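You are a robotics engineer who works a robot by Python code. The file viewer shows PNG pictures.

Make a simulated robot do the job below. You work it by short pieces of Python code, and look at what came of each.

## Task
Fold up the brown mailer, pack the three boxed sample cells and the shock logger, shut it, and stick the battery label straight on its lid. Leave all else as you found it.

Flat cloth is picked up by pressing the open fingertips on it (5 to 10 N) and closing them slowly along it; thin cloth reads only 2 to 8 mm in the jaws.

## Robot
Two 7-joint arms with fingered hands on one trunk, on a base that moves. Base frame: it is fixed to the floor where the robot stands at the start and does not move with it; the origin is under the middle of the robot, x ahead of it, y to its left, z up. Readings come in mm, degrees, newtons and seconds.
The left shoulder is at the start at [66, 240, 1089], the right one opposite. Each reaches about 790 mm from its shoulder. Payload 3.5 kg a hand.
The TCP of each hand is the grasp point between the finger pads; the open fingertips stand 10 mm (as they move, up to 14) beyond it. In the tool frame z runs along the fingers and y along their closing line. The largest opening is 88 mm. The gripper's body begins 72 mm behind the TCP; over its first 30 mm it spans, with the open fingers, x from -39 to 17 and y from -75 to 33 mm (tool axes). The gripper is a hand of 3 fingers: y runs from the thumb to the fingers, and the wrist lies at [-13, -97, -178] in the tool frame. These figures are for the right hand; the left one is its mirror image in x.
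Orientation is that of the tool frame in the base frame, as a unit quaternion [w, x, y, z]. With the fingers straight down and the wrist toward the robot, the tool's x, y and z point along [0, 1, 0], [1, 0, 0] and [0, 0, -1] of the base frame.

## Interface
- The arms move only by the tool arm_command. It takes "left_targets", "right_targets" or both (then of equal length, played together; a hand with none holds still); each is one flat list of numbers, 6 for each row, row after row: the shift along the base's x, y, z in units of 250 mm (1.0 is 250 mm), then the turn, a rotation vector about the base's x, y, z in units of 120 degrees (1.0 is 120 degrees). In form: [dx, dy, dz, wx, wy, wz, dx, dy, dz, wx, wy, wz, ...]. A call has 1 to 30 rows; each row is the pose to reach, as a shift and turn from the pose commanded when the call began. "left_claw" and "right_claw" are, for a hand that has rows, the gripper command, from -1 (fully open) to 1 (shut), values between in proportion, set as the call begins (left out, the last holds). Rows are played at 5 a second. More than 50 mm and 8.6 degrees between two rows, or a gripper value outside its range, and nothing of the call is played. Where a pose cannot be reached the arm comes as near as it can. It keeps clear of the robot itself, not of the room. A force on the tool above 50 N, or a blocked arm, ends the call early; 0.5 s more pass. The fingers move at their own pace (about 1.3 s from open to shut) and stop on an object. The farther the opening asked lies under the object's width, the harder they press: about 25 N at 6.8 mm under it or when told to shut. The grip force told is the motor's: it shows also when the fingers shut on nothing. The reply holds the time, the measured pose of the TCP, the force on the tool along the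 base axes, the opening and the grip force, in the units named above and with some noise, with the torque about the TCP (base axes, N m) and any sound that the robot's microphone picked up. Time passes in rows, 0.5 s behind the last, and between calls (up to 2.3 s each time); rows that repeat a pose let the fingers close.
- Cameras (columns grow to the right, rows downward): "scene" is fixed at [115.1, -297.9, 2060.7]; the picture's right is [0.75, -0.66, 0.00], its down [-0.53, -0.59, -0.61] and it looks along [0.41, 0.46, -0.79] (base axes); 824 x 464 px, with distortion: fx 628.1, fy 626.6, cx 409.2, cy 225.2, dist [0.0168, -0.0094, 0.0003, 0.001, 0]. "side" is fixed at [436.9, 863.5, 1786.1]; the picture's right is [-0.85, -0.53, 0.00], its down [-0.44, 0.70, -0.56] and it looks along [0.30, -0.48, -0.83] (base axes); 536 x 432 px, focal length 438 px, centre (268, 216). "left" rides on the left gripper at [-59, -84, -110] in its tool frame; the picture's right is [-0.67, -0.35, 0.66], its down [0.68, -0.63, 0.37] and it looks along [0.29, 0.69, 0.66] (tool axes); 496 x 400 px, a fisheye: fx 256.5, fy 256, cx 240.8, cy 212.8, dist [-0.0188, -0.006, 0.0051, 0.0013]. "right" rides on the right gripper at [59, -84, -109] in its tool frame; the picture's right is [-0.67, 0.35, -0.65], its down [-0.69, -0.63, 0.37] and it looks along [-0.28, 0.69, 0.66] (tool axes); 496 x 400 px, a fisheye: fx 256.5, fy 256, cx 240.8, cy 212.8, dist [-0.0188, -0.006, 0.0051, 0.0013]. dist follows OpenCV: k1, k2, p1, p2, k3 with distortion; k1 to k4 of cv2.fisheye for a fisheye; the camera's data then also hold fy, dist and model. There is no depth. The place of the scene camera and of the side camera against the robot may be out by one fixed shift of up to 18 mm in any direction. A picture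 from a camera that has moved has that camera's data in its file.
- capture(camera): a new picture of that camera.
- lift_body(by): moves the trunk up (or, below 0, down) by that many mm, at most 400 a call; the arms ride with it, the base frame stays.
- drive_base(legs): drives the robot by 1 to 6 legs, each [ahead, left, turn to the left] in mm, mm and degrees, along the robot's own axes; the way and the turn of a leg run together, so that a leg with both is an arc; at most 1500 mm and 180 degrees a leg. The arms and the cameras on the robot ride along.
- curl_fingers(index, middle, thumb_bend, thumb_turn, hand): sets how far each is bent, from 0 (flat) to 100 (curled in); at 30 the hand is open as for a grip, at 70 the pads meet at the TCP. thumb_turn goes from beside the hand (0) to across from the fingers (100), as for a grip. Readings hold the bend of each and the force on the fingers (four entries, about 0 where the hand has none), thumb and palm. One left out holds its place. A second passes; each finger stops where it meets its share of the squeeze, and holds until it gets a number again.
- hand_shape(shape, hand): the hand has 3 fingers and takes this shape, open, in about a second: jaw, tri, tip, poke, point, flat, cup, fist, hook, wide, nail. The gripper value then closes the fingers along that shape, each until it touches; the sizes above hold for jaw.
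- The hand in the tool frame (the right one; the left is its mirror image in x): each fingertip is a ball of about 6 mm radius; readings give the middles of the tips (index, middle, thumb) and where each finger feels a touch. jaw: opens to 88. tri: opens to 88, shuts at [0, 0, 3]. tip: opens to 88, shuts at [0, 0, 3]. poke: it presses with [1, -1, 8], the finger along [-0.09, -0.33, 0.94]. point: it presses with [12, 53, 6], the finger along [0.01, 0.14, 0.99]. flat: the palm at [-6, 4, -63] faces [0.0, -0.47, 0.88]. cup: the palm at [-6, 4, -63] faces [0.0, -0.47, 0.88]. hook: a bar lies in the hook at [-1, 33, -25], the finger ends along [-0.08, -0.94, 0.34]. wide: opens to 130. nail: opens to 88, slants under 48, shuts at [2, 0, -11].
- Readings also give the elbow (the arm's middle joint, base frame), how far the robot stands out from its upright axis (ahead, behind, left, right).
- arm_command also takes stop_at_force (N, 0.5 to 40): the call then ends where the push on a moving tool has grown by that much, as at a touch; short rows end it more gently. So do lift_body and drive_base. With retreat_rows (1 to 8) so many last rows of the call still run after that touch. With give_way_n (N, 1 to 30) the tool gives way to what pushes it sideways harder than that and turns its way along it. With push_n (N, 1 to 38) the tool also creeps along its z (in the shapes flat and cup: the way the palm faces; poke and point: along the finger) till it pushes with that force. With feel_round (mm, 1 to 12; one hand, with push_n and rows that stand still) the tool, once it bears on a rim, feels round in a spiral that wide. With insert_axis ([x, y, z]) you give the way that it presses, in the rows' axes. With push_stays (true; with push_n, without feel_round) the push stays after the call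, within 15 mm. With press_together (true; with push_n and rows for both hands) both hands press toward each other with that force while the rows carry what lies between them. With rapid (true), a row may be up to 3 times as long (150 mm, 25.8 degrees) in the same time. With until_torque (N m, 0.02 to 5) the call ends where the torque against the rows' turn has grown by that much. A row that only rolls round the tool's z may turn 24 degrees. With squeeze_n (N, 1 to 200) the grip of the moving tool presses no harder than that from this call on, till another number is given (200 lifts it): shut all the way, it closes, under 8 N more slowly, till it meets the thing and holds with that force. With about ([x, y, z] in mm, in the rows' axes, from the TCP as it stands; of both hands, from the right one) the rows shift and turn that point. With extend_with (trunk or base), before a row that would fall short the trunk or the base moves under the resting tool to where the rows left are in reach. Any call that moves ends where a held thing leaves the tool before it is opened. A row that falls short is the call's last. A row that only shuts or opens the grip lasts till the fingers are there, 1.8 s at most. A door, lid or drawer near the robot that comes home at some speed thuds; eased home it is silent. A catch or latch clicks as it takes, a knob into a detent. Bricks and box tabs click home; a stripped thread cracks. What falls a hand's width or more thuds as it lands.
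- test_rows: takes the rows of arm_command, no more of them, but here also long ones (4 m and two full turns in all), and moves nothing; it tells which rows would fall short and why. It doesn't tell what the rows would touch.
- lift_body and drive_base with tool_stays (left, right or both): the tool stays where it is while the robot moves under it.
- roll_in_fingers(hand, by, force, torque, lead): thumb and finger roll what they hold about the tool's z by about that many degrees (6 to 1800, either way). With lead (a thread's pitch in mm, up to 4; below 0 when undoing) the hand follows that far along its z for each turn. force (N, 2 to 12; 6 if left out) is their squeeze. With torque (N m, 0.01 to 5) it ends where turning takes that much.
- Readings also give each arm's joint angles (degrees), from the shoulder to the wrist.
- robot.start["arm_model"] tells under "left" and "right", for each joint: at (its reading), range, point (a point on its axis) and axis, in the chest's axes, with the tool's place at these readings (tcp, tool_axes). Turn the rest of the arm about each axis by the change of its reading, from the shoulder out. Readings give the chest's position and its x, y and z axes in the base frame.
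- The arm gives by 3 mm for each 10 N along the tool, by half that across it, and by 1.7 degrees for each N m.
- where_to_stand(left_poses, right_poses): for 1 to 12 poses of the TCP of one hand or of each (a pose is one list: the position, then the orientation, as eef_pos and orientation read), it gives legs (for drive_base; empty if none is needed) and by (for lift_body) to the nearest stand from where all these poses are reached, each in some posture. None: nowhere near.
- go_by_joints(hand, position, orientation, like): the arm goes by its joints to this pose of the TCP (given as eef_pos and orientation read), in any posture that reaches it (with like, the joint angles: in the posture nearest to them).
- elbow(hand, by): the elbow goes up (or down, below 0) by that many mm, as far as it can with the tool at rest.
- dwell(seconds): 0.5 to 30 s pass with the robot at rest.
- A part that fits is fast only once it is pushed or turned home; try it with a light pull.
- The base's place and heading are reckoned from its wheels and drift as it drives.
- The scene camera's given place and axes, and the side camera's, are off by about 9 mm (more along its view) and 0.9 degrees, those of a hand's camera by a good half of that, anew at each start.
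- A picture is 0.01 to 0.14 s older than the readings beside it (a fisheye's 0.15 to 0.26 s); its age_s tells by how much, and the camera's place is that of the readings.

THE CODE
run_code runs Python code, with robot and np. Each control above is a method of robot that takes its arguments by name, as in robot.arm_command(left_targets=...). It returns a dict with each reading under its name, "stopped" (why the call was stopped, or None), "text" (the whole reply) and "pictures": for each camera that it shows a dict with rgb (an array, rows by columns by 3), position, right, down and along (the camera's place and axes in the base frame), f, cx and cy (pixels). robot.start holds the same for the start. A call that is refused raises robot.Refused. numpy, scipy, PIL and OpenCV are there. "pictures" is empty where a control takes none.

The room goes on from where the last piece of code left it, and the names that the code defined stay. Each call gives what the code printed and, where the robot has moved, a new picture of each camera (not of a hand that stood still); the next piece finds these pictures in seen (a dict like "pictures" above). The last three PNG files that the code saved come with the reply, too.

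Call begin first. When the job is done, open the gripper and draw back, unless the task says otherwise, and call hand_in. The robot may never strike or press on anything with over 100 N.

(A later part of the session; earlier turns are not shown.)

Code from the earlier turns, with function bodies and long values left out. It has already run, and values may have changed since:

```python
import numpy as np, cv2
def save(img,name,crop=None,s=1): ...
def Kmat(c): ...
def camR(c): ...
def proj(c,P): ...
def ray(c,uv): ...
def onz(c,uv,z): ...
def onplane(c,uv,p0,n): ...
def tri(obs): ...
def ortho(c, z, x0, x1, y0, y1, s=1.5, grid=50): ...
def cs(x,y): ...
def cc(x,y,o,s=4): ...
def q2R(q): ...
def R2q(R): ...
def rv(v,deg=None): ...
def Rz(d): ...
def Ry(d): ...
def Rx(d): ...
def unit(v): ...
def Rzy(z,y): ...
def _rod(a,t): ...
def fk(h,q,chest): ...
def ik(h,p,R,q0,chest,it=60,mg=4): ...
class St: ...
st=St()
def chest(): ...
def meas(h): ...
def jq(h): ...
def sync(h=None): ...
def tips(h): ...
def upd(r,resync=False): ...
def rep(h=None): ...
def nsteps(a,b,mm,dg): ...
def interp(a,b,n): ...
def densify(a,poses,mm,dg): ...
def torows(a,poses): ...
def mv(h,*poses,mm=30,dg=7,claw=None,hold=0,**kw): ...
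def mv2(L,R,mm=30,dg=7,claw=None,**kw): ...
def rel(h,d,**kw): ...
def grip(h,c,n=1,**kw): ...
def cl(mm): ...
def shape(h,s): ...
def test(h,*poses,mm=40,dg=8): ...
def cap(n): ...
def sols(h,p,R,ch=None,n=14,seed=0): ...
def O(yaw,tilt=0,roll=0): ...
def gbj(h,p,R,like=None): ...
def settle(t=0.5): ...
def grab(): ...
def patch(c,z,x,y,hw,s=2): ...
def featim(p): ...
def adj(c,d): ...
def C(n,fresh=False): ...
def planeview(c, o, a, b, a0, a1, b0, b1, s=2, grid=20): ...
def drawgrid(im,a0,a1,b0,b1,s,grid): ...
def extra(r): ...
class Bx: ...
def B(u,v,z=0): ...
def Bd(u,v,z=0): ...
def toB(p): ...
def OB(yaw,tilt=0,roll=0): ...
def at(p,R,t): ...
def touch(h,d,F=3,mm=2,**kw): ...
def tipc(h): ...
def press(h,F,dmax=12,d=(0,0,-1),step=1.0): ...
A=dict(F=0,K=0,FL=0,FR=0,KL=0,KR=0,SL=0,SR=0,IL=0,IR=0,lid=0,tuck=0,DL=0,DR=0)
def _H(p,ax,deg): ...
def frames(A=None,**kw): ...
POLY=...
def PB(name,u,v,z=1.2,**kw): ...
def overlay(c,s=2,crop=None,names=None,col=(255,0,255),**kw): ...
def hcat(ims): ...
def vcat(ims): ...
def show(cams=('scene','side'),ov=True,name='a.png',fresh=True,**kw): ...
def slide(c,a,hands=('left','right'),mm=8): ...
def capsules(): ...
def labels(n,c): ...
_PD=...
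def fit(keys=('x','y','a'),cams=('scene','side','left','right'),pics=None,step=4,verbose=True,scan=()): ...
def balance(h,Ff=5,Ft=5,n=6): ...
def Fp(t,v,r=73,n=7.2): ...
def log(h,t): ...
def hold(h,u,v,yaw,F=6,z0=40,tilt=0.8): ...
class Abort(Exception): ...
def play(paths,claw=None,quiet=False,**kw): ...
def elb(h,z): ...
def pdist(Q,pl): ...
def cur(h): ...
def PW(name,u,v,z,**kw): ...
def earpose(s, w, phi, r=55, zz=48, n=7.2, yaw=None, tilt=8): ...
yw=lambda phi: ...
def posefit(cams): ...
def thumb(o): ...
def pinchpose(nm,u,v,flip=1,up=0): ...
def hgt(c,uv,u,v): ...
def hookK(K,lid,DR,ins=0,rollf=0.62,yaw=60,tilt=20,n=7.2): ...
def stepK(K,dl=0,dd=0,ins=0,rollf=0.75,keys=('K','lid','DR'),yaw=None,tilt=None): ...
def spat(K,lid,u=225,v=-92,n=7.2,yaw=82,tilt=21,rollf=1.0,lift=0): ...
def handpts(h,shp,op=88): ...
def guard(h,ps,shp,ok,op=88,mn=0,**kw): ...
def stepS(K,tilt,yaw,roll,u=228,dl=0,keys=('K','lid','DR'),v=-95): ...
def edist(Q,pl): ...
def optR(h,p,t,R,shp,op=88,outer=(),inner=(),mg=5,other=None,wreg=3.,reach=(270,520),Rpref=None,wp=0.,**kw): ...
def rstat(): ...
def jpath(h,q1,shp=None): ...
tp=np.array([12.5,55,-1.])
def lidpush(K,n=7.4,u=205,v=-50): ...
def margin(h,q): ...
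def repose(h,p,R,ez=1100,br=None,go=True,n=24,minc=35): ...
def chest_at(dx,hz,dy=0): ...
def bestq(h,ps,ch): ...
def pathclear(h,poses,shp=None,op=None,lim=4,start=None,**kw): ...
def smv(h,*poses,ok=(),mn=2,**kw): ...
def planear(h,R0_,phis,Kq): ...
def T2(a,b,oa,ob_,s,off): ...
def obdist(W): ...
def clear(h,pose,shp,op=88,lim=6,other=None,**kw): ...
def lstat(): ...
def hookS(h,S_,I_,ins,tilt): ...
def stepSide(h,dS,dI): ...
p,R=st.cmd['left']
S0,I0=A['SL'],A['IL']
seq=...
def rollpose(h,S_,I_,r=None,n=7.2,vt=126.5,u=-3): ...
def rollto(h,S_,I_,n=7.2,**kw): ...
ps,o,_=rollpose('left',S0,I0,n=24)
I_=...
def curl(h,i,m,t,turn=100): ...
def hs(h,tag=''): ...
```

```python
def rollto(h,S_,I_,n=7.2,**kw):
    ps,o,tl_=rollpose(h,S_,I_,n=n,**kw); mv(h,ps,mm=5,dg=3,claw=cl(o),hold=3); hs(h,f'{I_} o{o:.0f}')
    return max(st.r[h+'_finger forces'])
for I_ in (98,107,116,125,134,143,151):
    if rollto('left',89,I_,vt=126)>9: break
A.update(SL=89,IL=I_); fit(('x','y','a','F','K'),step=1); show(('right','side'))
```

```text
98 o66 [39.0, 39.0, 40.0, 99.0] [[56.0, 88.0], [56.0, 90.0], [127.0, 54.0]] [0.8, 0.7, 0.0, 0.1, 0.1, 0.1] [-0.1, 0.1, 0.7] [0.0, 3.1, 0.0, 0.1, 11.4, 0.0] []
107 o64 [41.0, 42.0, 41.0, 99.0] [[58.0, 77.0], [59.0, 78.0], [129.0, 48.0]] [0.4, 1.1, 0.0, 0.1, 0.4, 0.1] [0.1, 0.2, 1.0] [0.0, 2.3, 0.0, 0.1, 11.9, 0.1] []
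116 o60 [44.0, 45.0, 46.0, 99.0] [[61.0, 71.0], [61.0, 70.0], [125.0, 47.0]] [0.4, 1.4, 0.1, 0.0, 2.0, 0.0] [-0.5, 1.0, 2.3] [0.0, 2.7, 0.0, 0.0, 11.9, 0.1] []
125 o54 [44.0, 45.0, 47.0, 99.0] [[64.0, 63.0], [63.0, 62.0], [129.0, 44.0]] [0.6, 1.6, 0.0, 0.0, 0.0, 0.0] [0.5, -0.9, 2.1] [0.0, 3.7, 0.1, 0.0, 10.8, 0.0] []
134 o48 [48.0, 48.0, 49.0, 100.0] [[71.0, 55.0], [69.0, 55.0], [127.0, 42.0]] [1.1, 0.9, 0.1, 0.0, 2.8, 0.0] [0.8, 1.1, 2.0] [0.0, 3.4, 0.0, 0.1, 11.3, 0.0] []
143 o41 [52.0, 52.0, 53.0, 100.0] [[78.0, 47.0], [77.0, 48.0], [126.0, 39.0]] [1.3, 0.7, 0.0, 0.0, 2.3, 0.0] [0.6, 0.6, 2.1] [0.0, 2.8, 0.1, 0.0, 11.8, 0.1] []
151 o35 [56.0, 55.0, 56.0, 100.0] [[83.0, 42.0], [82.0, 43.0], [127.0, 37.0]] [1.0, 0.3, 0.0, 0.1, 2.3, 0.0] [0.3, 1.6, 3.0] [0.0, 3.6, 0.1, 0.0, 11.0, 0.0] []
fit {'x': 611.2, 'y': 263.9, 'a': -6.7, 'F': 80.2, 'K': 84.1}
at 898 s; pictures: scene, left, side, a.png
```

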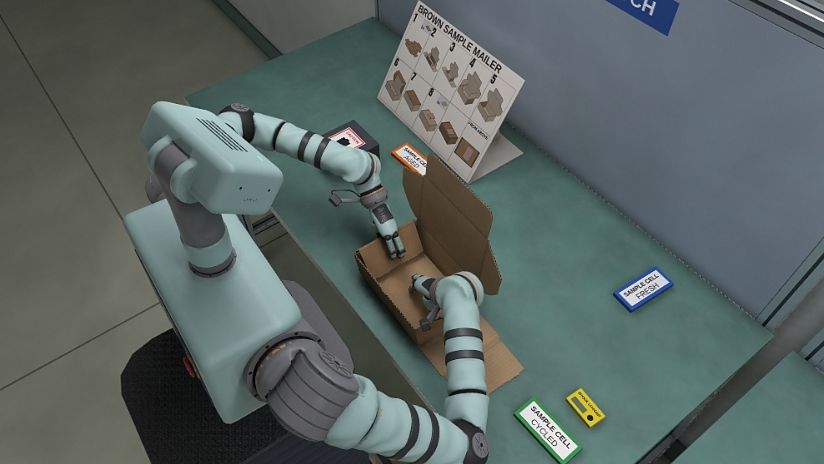

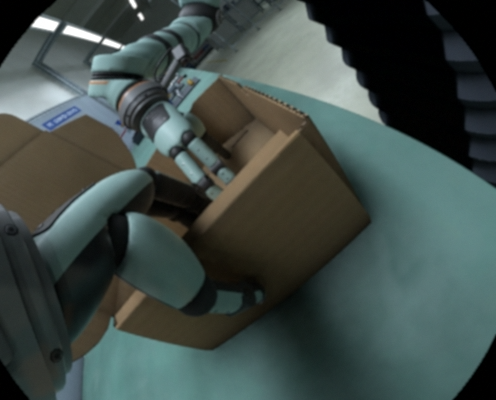

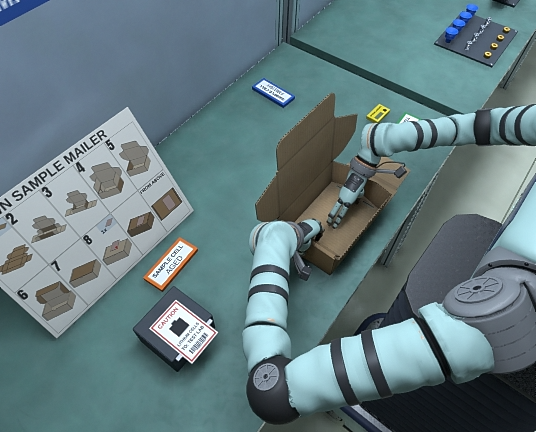

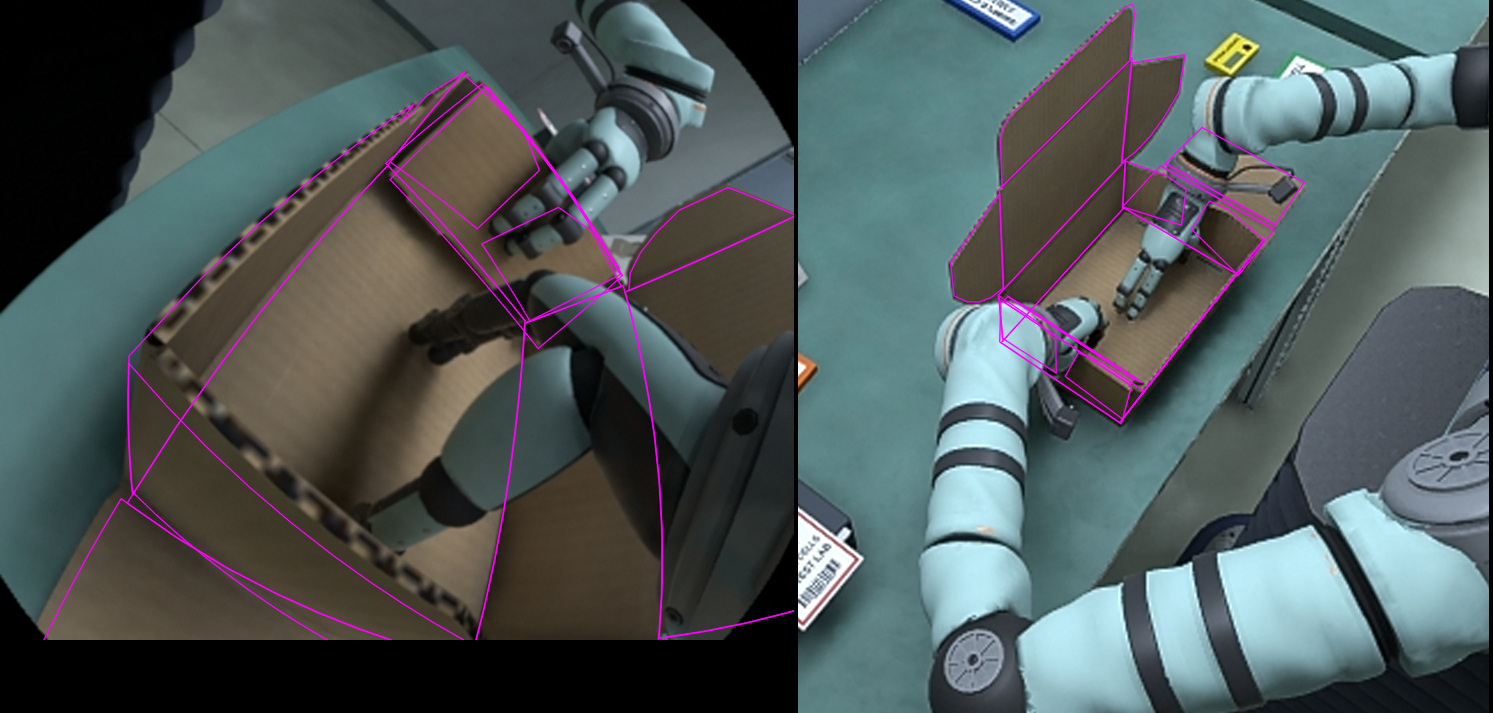

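```python
for I_ in (158,164,170,175,180):
    f=rollto('left',90,I_,vt=126)
    if f>22 or any('click' in l for l in extra(st.r)): break
A.update(SL=90,IL=I_); print(st.r['left_opening'],st.r['left_gripper_force'])
save(hcat([overlay(C('right',True),3,(200,20,420,240),names=['x']),overlay(C('scene',True),5,(340,195,450,320),names=['x'])]),'a.png')
```

```text
158 o30 [57.0, 57.0, 58.0, 100.0] [[88.0, 38.0], [88.0, 39.0], [127.0, 34.0]] [0.6, 0.4, 0.1, 0.0, 3.1, 0.1] [-0.4, 3.0, 3.5] [0.0, 4.2, 0.0, 0.0, 10.5, 0.0] []
164 o25 [60.0, 60.0, 61.0, 100.0] [[94.0, 36.0], [92.0, 36.0], [127.0, 33.0]] [0.6, 0.4, 0.0, 0.1, 3.1, 0.1] [0.5, 2.4, 2.2] [0.0, 3.8, 0.1, 0.1, 10.6, 0.0] []
170 o19 [63.0, 62.0, 62.0, 100.0] [[99.0, 33.0], [98.0, 35.0], [127.0, 30.0]] [1.1, 0.3, 0.1, 0.1, 4.3, 0.0] [0.0, 3.5, 2.2] [0.1, 3.1, 0.0, 0.0, 11.2, 0.0] []
175 o15 [67.0, 66.0, 65.0, 100.0] [[108.0, 32.0], [105.0, 33.0], [126.0, 31.0]] [0.1, 0.0, 0.1, 0.1, 4.3, 0.1] [0.3, 3.5, 2.0] [0.0, 5.6, 0.0, 0.0, 8.7, 0.1] []
180 o10 [65.0, 65.0, 66.0, 100.0] [[105.0, 31.0], [104.0, 32.0], [129.0, 29.0]] [0.0, 0.1, 0.1, 0.0, 0.9, 0.0] [0.1, 0.2, 0.9] [0.0, 3.4, 0.0, 0.1, 11.2, 0.0] []
8.9 0.1
at 908 s; pictures: scene, left, side, a.png
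```

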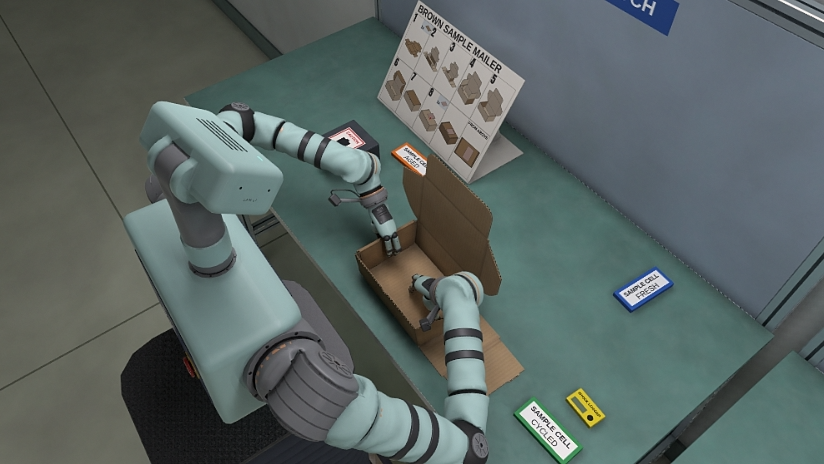

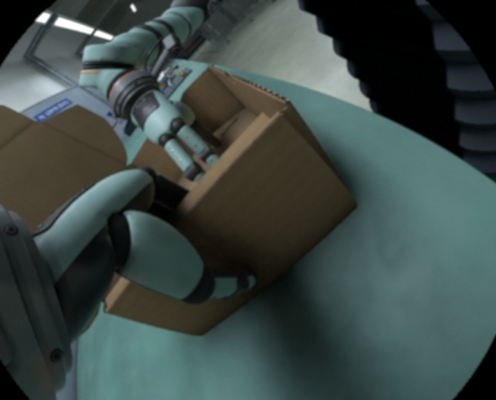

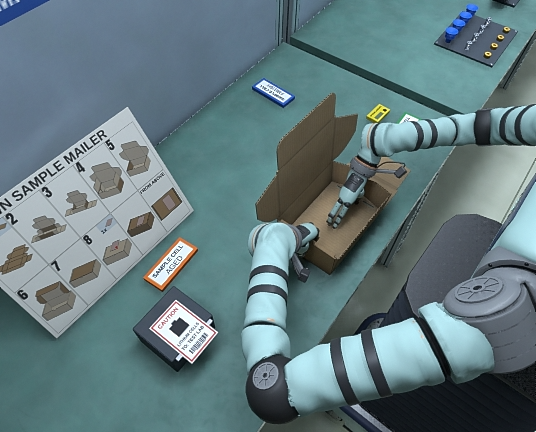

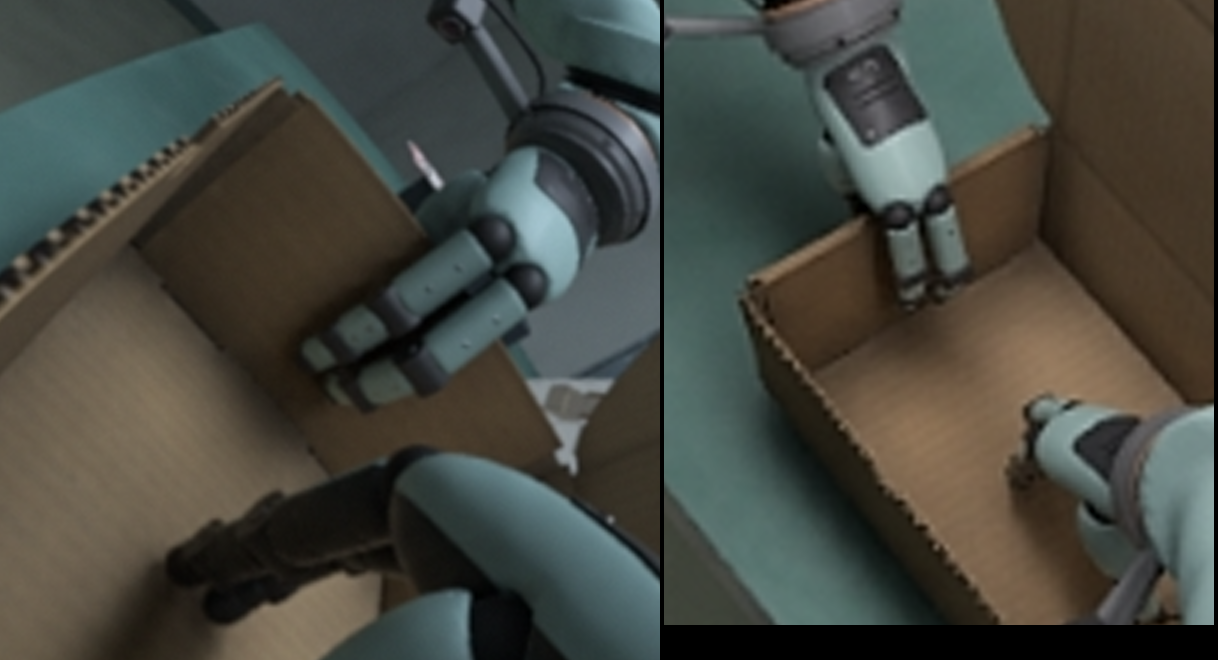

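```python
SND=[]
def upd(r,resync=False):
    st.r=r
    for l in r['text'].split('\n'):
        if any(w in l.lower() for w in ('click','sound','heard','thud','crack')): print('  SOUND:',l); SND.append((r['time'],l))
    if resync: sync()
    return r
rel('left',Bd(0,-1.5,0)); grip('left',1,6,squeeze_n=15); hs('left'); print(st.r['left_opening'],[k for k in st.r if not k.startswith(('left_','right_'))])
grip('left',cl(40),4,squeeze_n=200); hs('left')
rel('left',Bd(0,0,75),mm=15); mv('left',(B(-10,200,170),OB(-70,0)))
A.update(SL=90,IL=180,FL=90,KL=90); fit(('x','y','a','F','K','SL'),step=2)
save(hcat([overlay(C('right',True),3,(200,20,420,240),names=['x']),overlay(C('left',True),2.2,(150,0,450,300),names=['base','F','K','SL','IL'])]),'a.png')
```

```text
[70.0, 70.0, 66.0, 100.0] [[109.0, 30.0], [108.0, 32.0], [124.0, 29.0]] [10.9, 4.4, 0.1, 0.1, 16.8, 0.1] [1.6, 1.0, -0.6] [0.0, 3.6, 0.1, 0.0, 10.7, 0.0] []
1.6 ['stopped', 'text', 'time', "left joints allow a turn about the tool's z of", 'trunk travel left (down, up)', 'robot x, y, heading', 'stands out', 'chest position', 'chest axes', 'pictures']
 [52.0, 52.0, 53.0, 100.0] [[89.0, 32.0], [88.0, 32.0], [141.0, 26.0]] [0.0, 0.0, 0.0, 0.0, 0.0, 0.0] [-0.3, 0.5, 0.4] [0.0, 2.5, 0.0, 0.1, 11.7, 0.1] []
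fit {'x': 611.2, 'y': 265.6, 'a': -6.8, 'F': 80.2, 'K': 84.1, 'SL': 88.5}
at 920 s; pictures: scene, left, side, a.png
```

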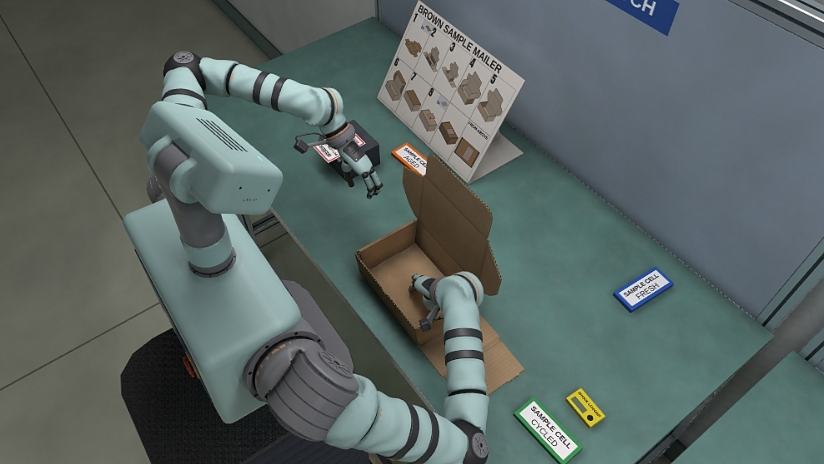

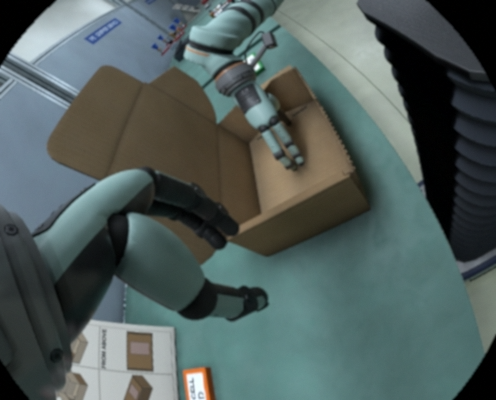

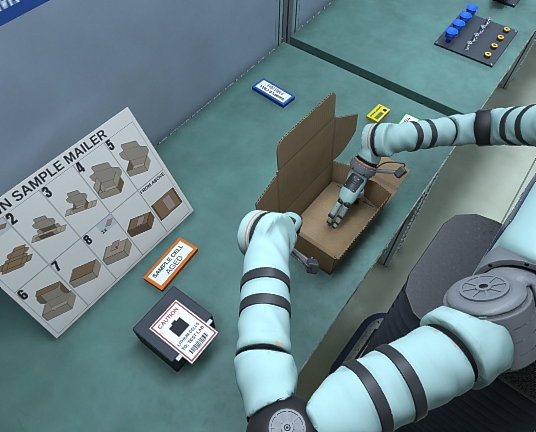

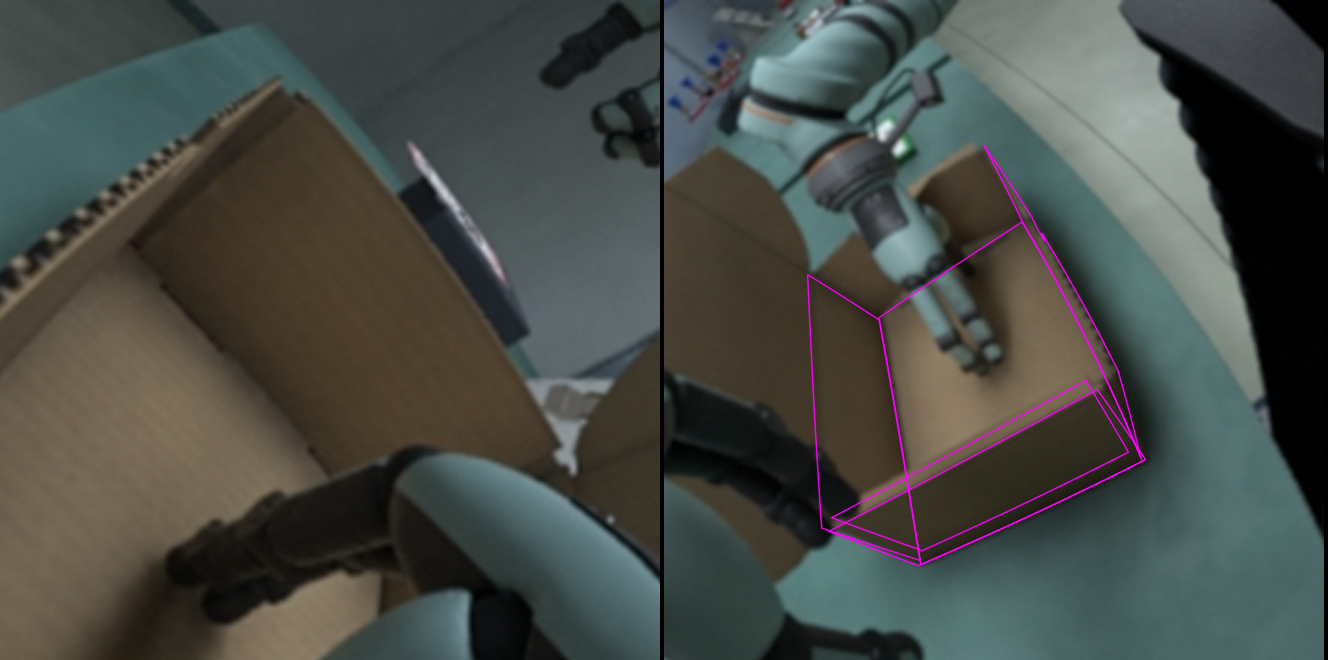

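```python
grip('left',-1,3)
smv('right',(st.cmd['right'][0]+[0,0,45],None),(B(-15,-50,135),OB(85)),(B(-20,-240,160),OB(60)),ok=('2-base','2-table')); shape('right','point')
smv('left',(B(-12,38,135),OB(-86)),(B(-12,38,40),OB(-86,0.8))); hold('left',-12,38,-86,6)
A['F']=82; fit(('x','y','a','F','K','lid','DR'),step=2)
def pp_min(a,b,**kw):
    T=frames(**kw); Q=_PD[a]; Q=np.concatenate([np.linspace(Q[i],Q[(i+1)%len(Q)],5) for i in range(len(Q))]); L=(Q@T[a].T@np.linalg.inv(T[b]).T)[:,:3]
    e=edist(L,POLY[b]); m=e<1
    return round(float((L[m,2]-1.2).min()-2.3),1) if m.any() else None
for dr in (A['DR'],8): print(dr,[pp_min('IR','DR',SR=s_,IR=i_,DR=dr) for s_,i_ in [(55,15),(60,15),(65,14),(70,12),(80,10),(90,14),(90,30),(90,60)]])
```

```text
left hold [0.1, 5.4, 0.1, 0.1, 4.7, 0.1] [0.4, 1.2, 10.1]
fit {'x': 609.9, 'y': 265.4, 'a': -7.1, 'F': 82.8, 'K': 84.1, 'lid': 2.0, 'DR': 16.1}
16.125 [None, None, -3.7, -2.3, 0.9, 4.4, 4.7, 5.1]
8 [None, None, 4.6, 4.2, 4.8, 6.1, 6.2, 6.4]
at 939 s; pictures: scene, right, left, side
```

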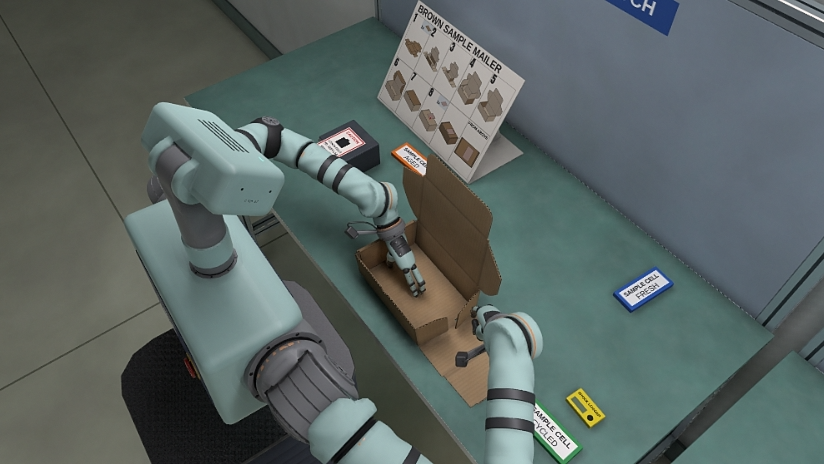

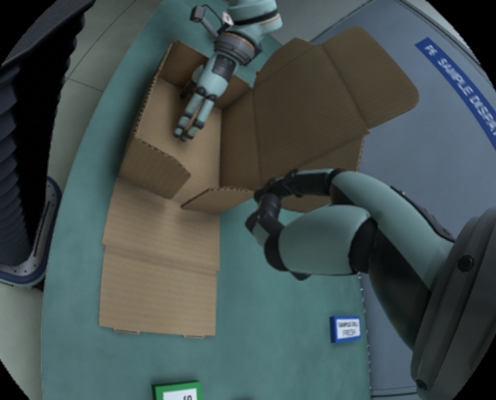

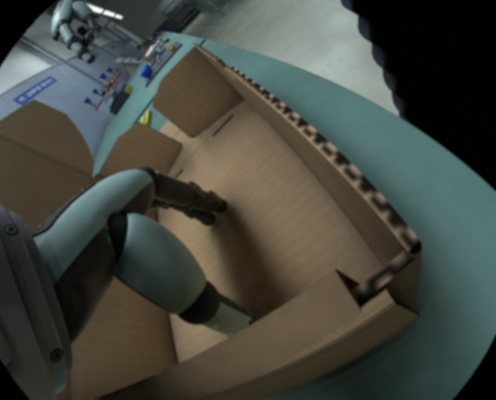

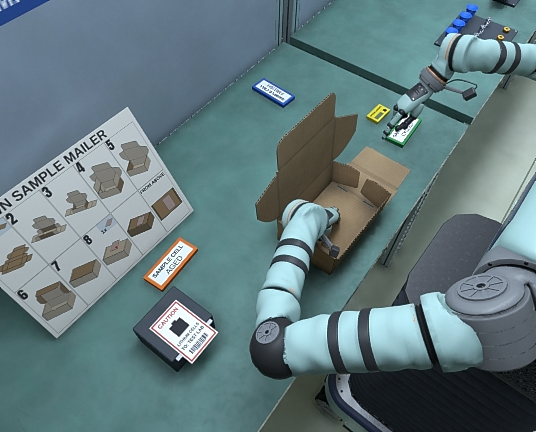

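```python
Rl=OB(30,15); pc=PW('DR',232,-168,1.2+7.2); print(toB(pc))
smv('right',at(pc+Bd(-22,0,0),Rl,tp),mm=20); rep('right')
for dd in (28,38,48,56):
    mv('right',at(pc+Bd(dd,0,-dd*0.15),Rl,tp),mm=6); f=st.r['right_finger forces'][0]
    mv('right',at(pc+Bd(-12,0,0),Rl,tp),mm=10); robot.dwell(seconds=1)
    fit(('K','lid','DR'),step=2); m_=pp_min('IR','DR',SR=65,IR=14); print(dd,f,m_)
    if m_ is None or m_>5 or f>3: break
smv('right',(B(-20,-260,150),OB(65)),mm=20); shape('right','nail'); grip('right',cl(44),4); thR=np.array(st.r['right_fingertips'][2])
fit(('x','y','a','F','K','lid','DR'),step=2); print([pp_min('IR','DR',SR=s_,IR=i_) for s_,i_ in [(60,15),(65,14),(70,12),(80,10),(90,14),(90,30),(90,60)]])
```

```text
[  65.72686084 -163.60045805  158.22674948]
right p [588.9, 65.7, 1002.5] err [-0.2  0.1 -1.5] 0.1 F [0.4, 0.2, 0.4] open 80.8 g 0.0 ff [0.0, 0.0, 0.1, 0.1, 0.0, 0.0] q [13, 56, -17, 139, 61, -75, 48] el [263, -186, 1061]
fit {'K': 81.4, 'lid': 2.4, 'DR': 8.2}
28 1.0 9.8
fit {'x': 609.4, 'y': 265.4, 'a': -7.3, 'F': 82.8, 'K': 81.4, 'lid': 2.4, 'DR': 7.1}
[None, 10.9, 9.7, 9.4, 10.3, 10.4, 10.5]
at 956 s; pictures: scene, right, side
```

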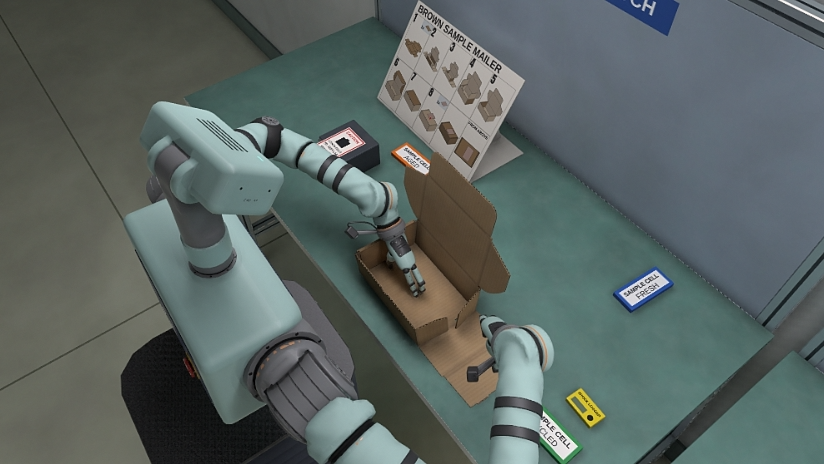

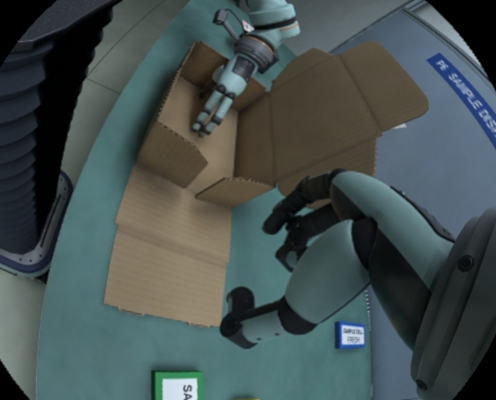

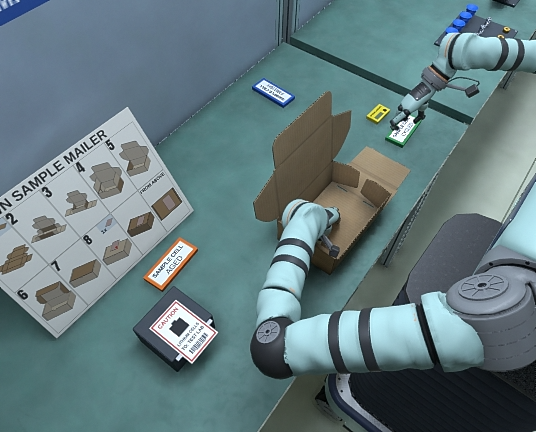

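```python
smv('left',(st.cmd['left'][0]+[0,0,45],None),(B(-20,20,135),OB(-85)),ok=('2-base','2-table'))
smv('right',(B(-5,-295,100),OB(85,15)))
fit(('x','y','a','F'),step=2)
pe=pinchpose('FR',-(76+57),-(115+26),-1); print(toB(pe[0]),clear('left',pe,'jaw',op=36,other=cur('right')))
grip('left',cl(36),3); smv('left',(pe[0]+[0,0,70],pe[1])); smv('left',pe,mm=12)
grip('left',1,6,squeeze_n=10); log('left',0)
rel('left',[0,0,29],mm=5); rep('left')
Rn=OB(88,20)
mv('right',at(B(-8,-308,60),Rn,thR),at(B(-8,-308,12),Rn,thR),mm=15); log('right',0); rep('right')
show(('right','side'),ov=False)
```

```text
fit {'x': 608.2, 'y': 265.4, 'a': -6.7, 'F': 84.6}
[ -55.83725224 -119.45898047   60.34880469] {}
0 [[-62.7, -122.0, 56.0], [-48.9, -124.3, 57.1], [-56.7, -111.1, 57.9]] [6.6, 2.7, 0.0, 0.1, 9.2, 0.0] [-1.4, 0.9, -0.6] [0.0, 0.0, 0.0, 0.1, 0.0, 0.1]
left p [538.1, 154.5, 950.6] err [-0.7  1.3  0.3] 0.4 F [-1.5, 0.5, -0.2] open 0.0 g 9.9 ff [6.6, 2.7, 0.0, 0.0, 9.5, 0.0] q [70, 24, -73, 101, 95, -62, 3] el [577, 532, 1144]
0 [[-8.3, -256.4, 29.5], [-1.1, -293.7, 44.6], [-10.2, -308.9, 10.7]] [0.2, 0.1, 0.0, 0.0, 0.1, 0.1] [0.4, -0.2, -0.4] [6.7, 2.6, 0.0, 0.1, 9.5, 0.1]
right p [567.8, -9.2, 870.5] err [-2.3 -0.6 -1.1] 0.4 F [0.4, -0.2, -0.4] open 43.4 g 0.1 ff [0.2, 0.1, 0.0, 0.0, 0.1, 0.1] q [14, 51, -18, 89, 135, -88, -59] el [268, -173, 1050]
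at 974 s; pictures: scene, right, left, side, a.png
```

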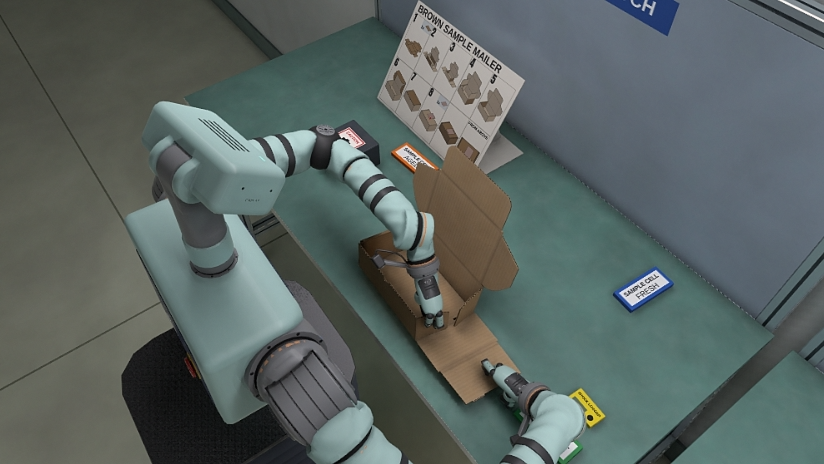

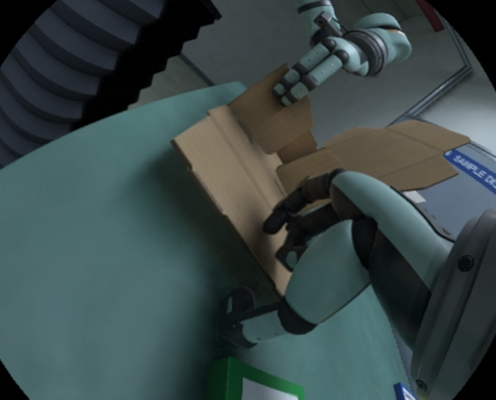

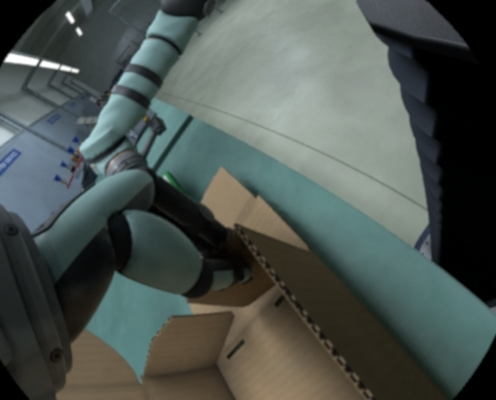

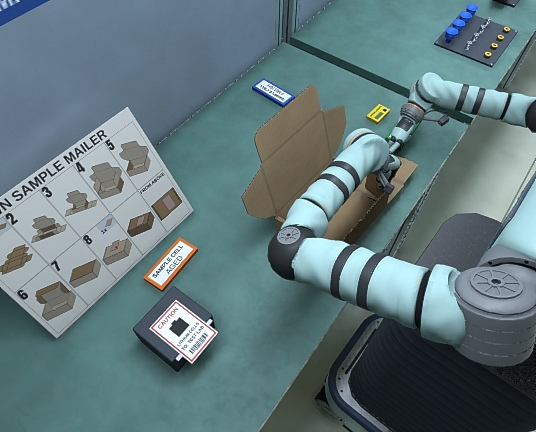

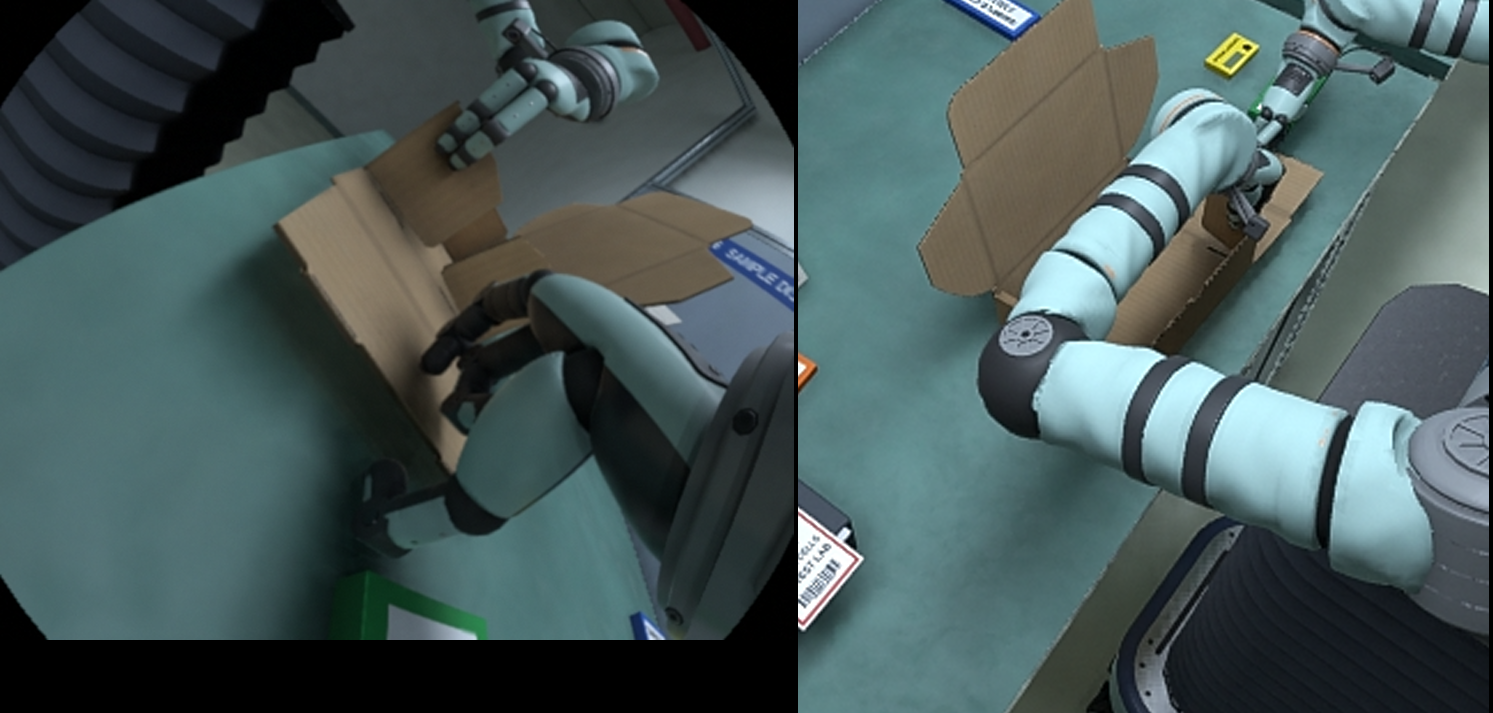

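```python
cR,cD2,cS2,cL=C('right',True),C('side',True),C('scene',True),C('left',True)
X,e_=tri([(cR,(171.5,141)),(cS2,(465,404)),(cL,(221,167))]); Xb=toB(X); print(np.round(Xb,1),e_)
Y=onplane(cR,(280,295),X,Bd(0,1,0))[0]; print(np.round(toB(Y),1))
ve=Xb[1]
mv('right',at(B(-6,-306,9.5),Rn,thR),mm=4); log('right',0)
r=mv('right',at(B(-6,ve+10.5,9.5),Rn,thR),mm=4,stop_at_force=3); log('right',0)
```

```text
[ -85.8 -282.3   33.5] [0.8703581847619365, 1.3749818588037048, 2.056967457638081]
[  23.9 -282.3   10.6]
0 [[-5.6, -254.0, 27.0], [1.7, -291.3, 42.1], [-7.4, -306.4, 8.2]] [0.1, 0.0, 0.0, 0.0, 0.0, 0.1] [0.4, 0.0, -0.3] [6.8, 2.7, 0.1, 0.1, 9.3, 0.1]
0 [[-4.3, -220.2, 27.9], [2.9, -257.5, 43.0], [-6.2, -272.6, 9.1]] [0.1, 0.0, 0.1, 0.0, 0.6, 0.0] [0.6, -0.8, 0.0] [6.5, 2.8, 0.0, 0.0, 9.8, 0.0]
at 977 s; pictures: scene, right, side
```

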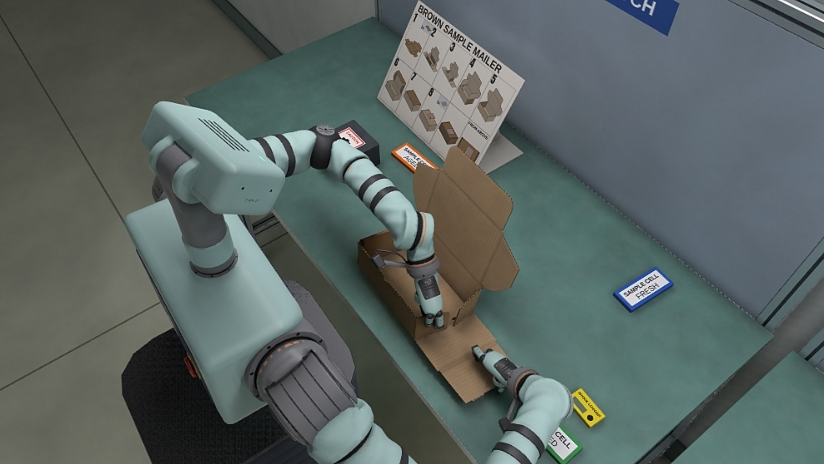

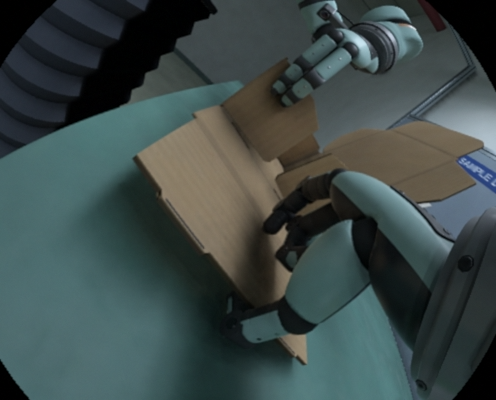

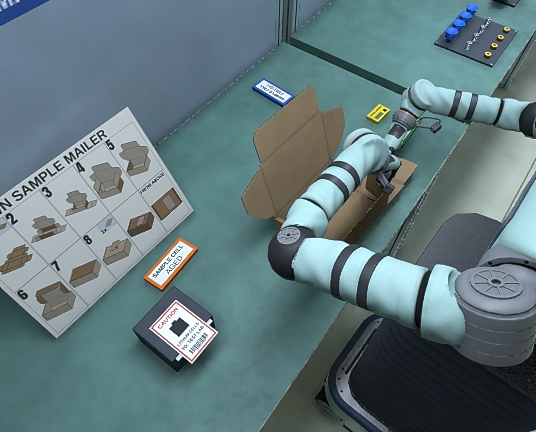

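```python
rel('left',[0,0,-29],mm=4); log('right',0); grip('left',cl(30),3,squeeze_n=200); rel('left',[0,0,55]); sync('left')
A.update(SR=4,IR=4); fit(('x','y','a','K','SR','F'),step=3)
smv('left',(B(-12,36,135),OB(-86)),claw=-1); smv('left',(B(-12,36,40),OB(-86,0.8))); hold('left',-12,36,-86,7)
fit(('x','y','a','K','SR','F'),step=2); log('right',0)
for dS,dI in [(9,5),(12,6),(14,1),(14,0),(14,-2)]:
    if stepSide('right',dS,dI)<0.3: break
fit(('F','K'),step=2); show(('left','scene'))
```

```text
0 [[-4.3, -220.2, 27.8], [2.9, -257.5, 42.9], [-5.3, -272.3, 8.4]] [0.1, 0.0, 0.1, 0.0, 0.4, 0.0] [0.1, 0.2, -0.1] [5.8, 3.3, 0.0, 0.0, 9.1, 0.0]
fit {'x': 610.8, 'y': 266.9, 'a': -6.9, 'K': 81.4, 'SR': 4.0, 'F': 82.9}
left hold [0.0, 5.7, 0.0, 0.0, 5.7, 0.1] [0.1, 0.8, 11.2]
fit {'x': 611.8, 'y': 268.4, 'a': -7.1, 'K': 81.8, 'SR': 3.6, 'F': 82.9}
0 [[-7.4, -223.7, 28.6], [0.0, -261.0, 43.7], [-7.4, -276.0, 9.0]] [0.0, 0.1, 0.0, 0.1, 0.4, 0.0] [0.3, -0.2, 0.0] [0.0, 5.7, 0.0, 0.0, 5.7, 0.1]
fit {'SR': 12.6, 'IR': 7.5}
   [0.0, 0.0, 0.1, 0.1, 0.7, 0.0] [-0.1, 1.0, -1.2] [0.0, 3.6, 0.0, 0.0, 7.5, 0.0] [-1.4, -0.2, 10.7] [ 17.  50. -20.  95. 131. -84. -52.] [ 286. -170. 1046.]
fit {'SR': 24.6, 'IR': 10.9}
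   [0.0, 0.0, 0.1, 0.0, 0.6, 0.0] [-0.2, -1.0, -0.9] [0.0, 3.4, 0.1, 0.0, 7.4, 0.0] [-1.1, 0.8, 10.8] [ 19.  52. -19. 101. 130. -83. -45.] [ 291. -178. 1052.]
fit {'SR': 35.2, 'IR': 17.9}
   [0.0, 0.0, 0.0, 0.0, 0.9, 0.1] [-0.2, -0.3, -0.4] [0.0, 5.7, 0.0, 0.1, 6.3, 0.0] [0.0, 3.1, 12.3] [ 22.  53. -20. 105. 129. -82. -40.] [ 303. -178. 1065.]
fit {'SR': 47.8, 'IR': 20.5}
   [0.1, 0.0, 0.0, 0.0, 1.0, 0.0] [0.3, -0.9, -0.4] [0.0, 4.9, 0.1, 0.0, 7.1, 0.0] [-0.4, 1.7, 11.1] [ 27.  53. -24. 110. 124. -80. -30.] [ 324. -176. 1075.]
fit {'SR': 61.0, 'IR': 19.6}
   [0.0, 0.0, 0.0, 0.0, 0.9, 0.0] [0.9, -2.0, 0.5] [0.0, 3.6, 0.0, 0.0, 8.2, 0.0] [-0.5, 0.6, 11.1] [ 32.  52. -28. 112. 119. -79. -22.] [ 349. -172. 1080.]
fit {'F': 82.9, 'K': 81.8}
at 1013 s; pictures: scene, right, left, side, a.png
```

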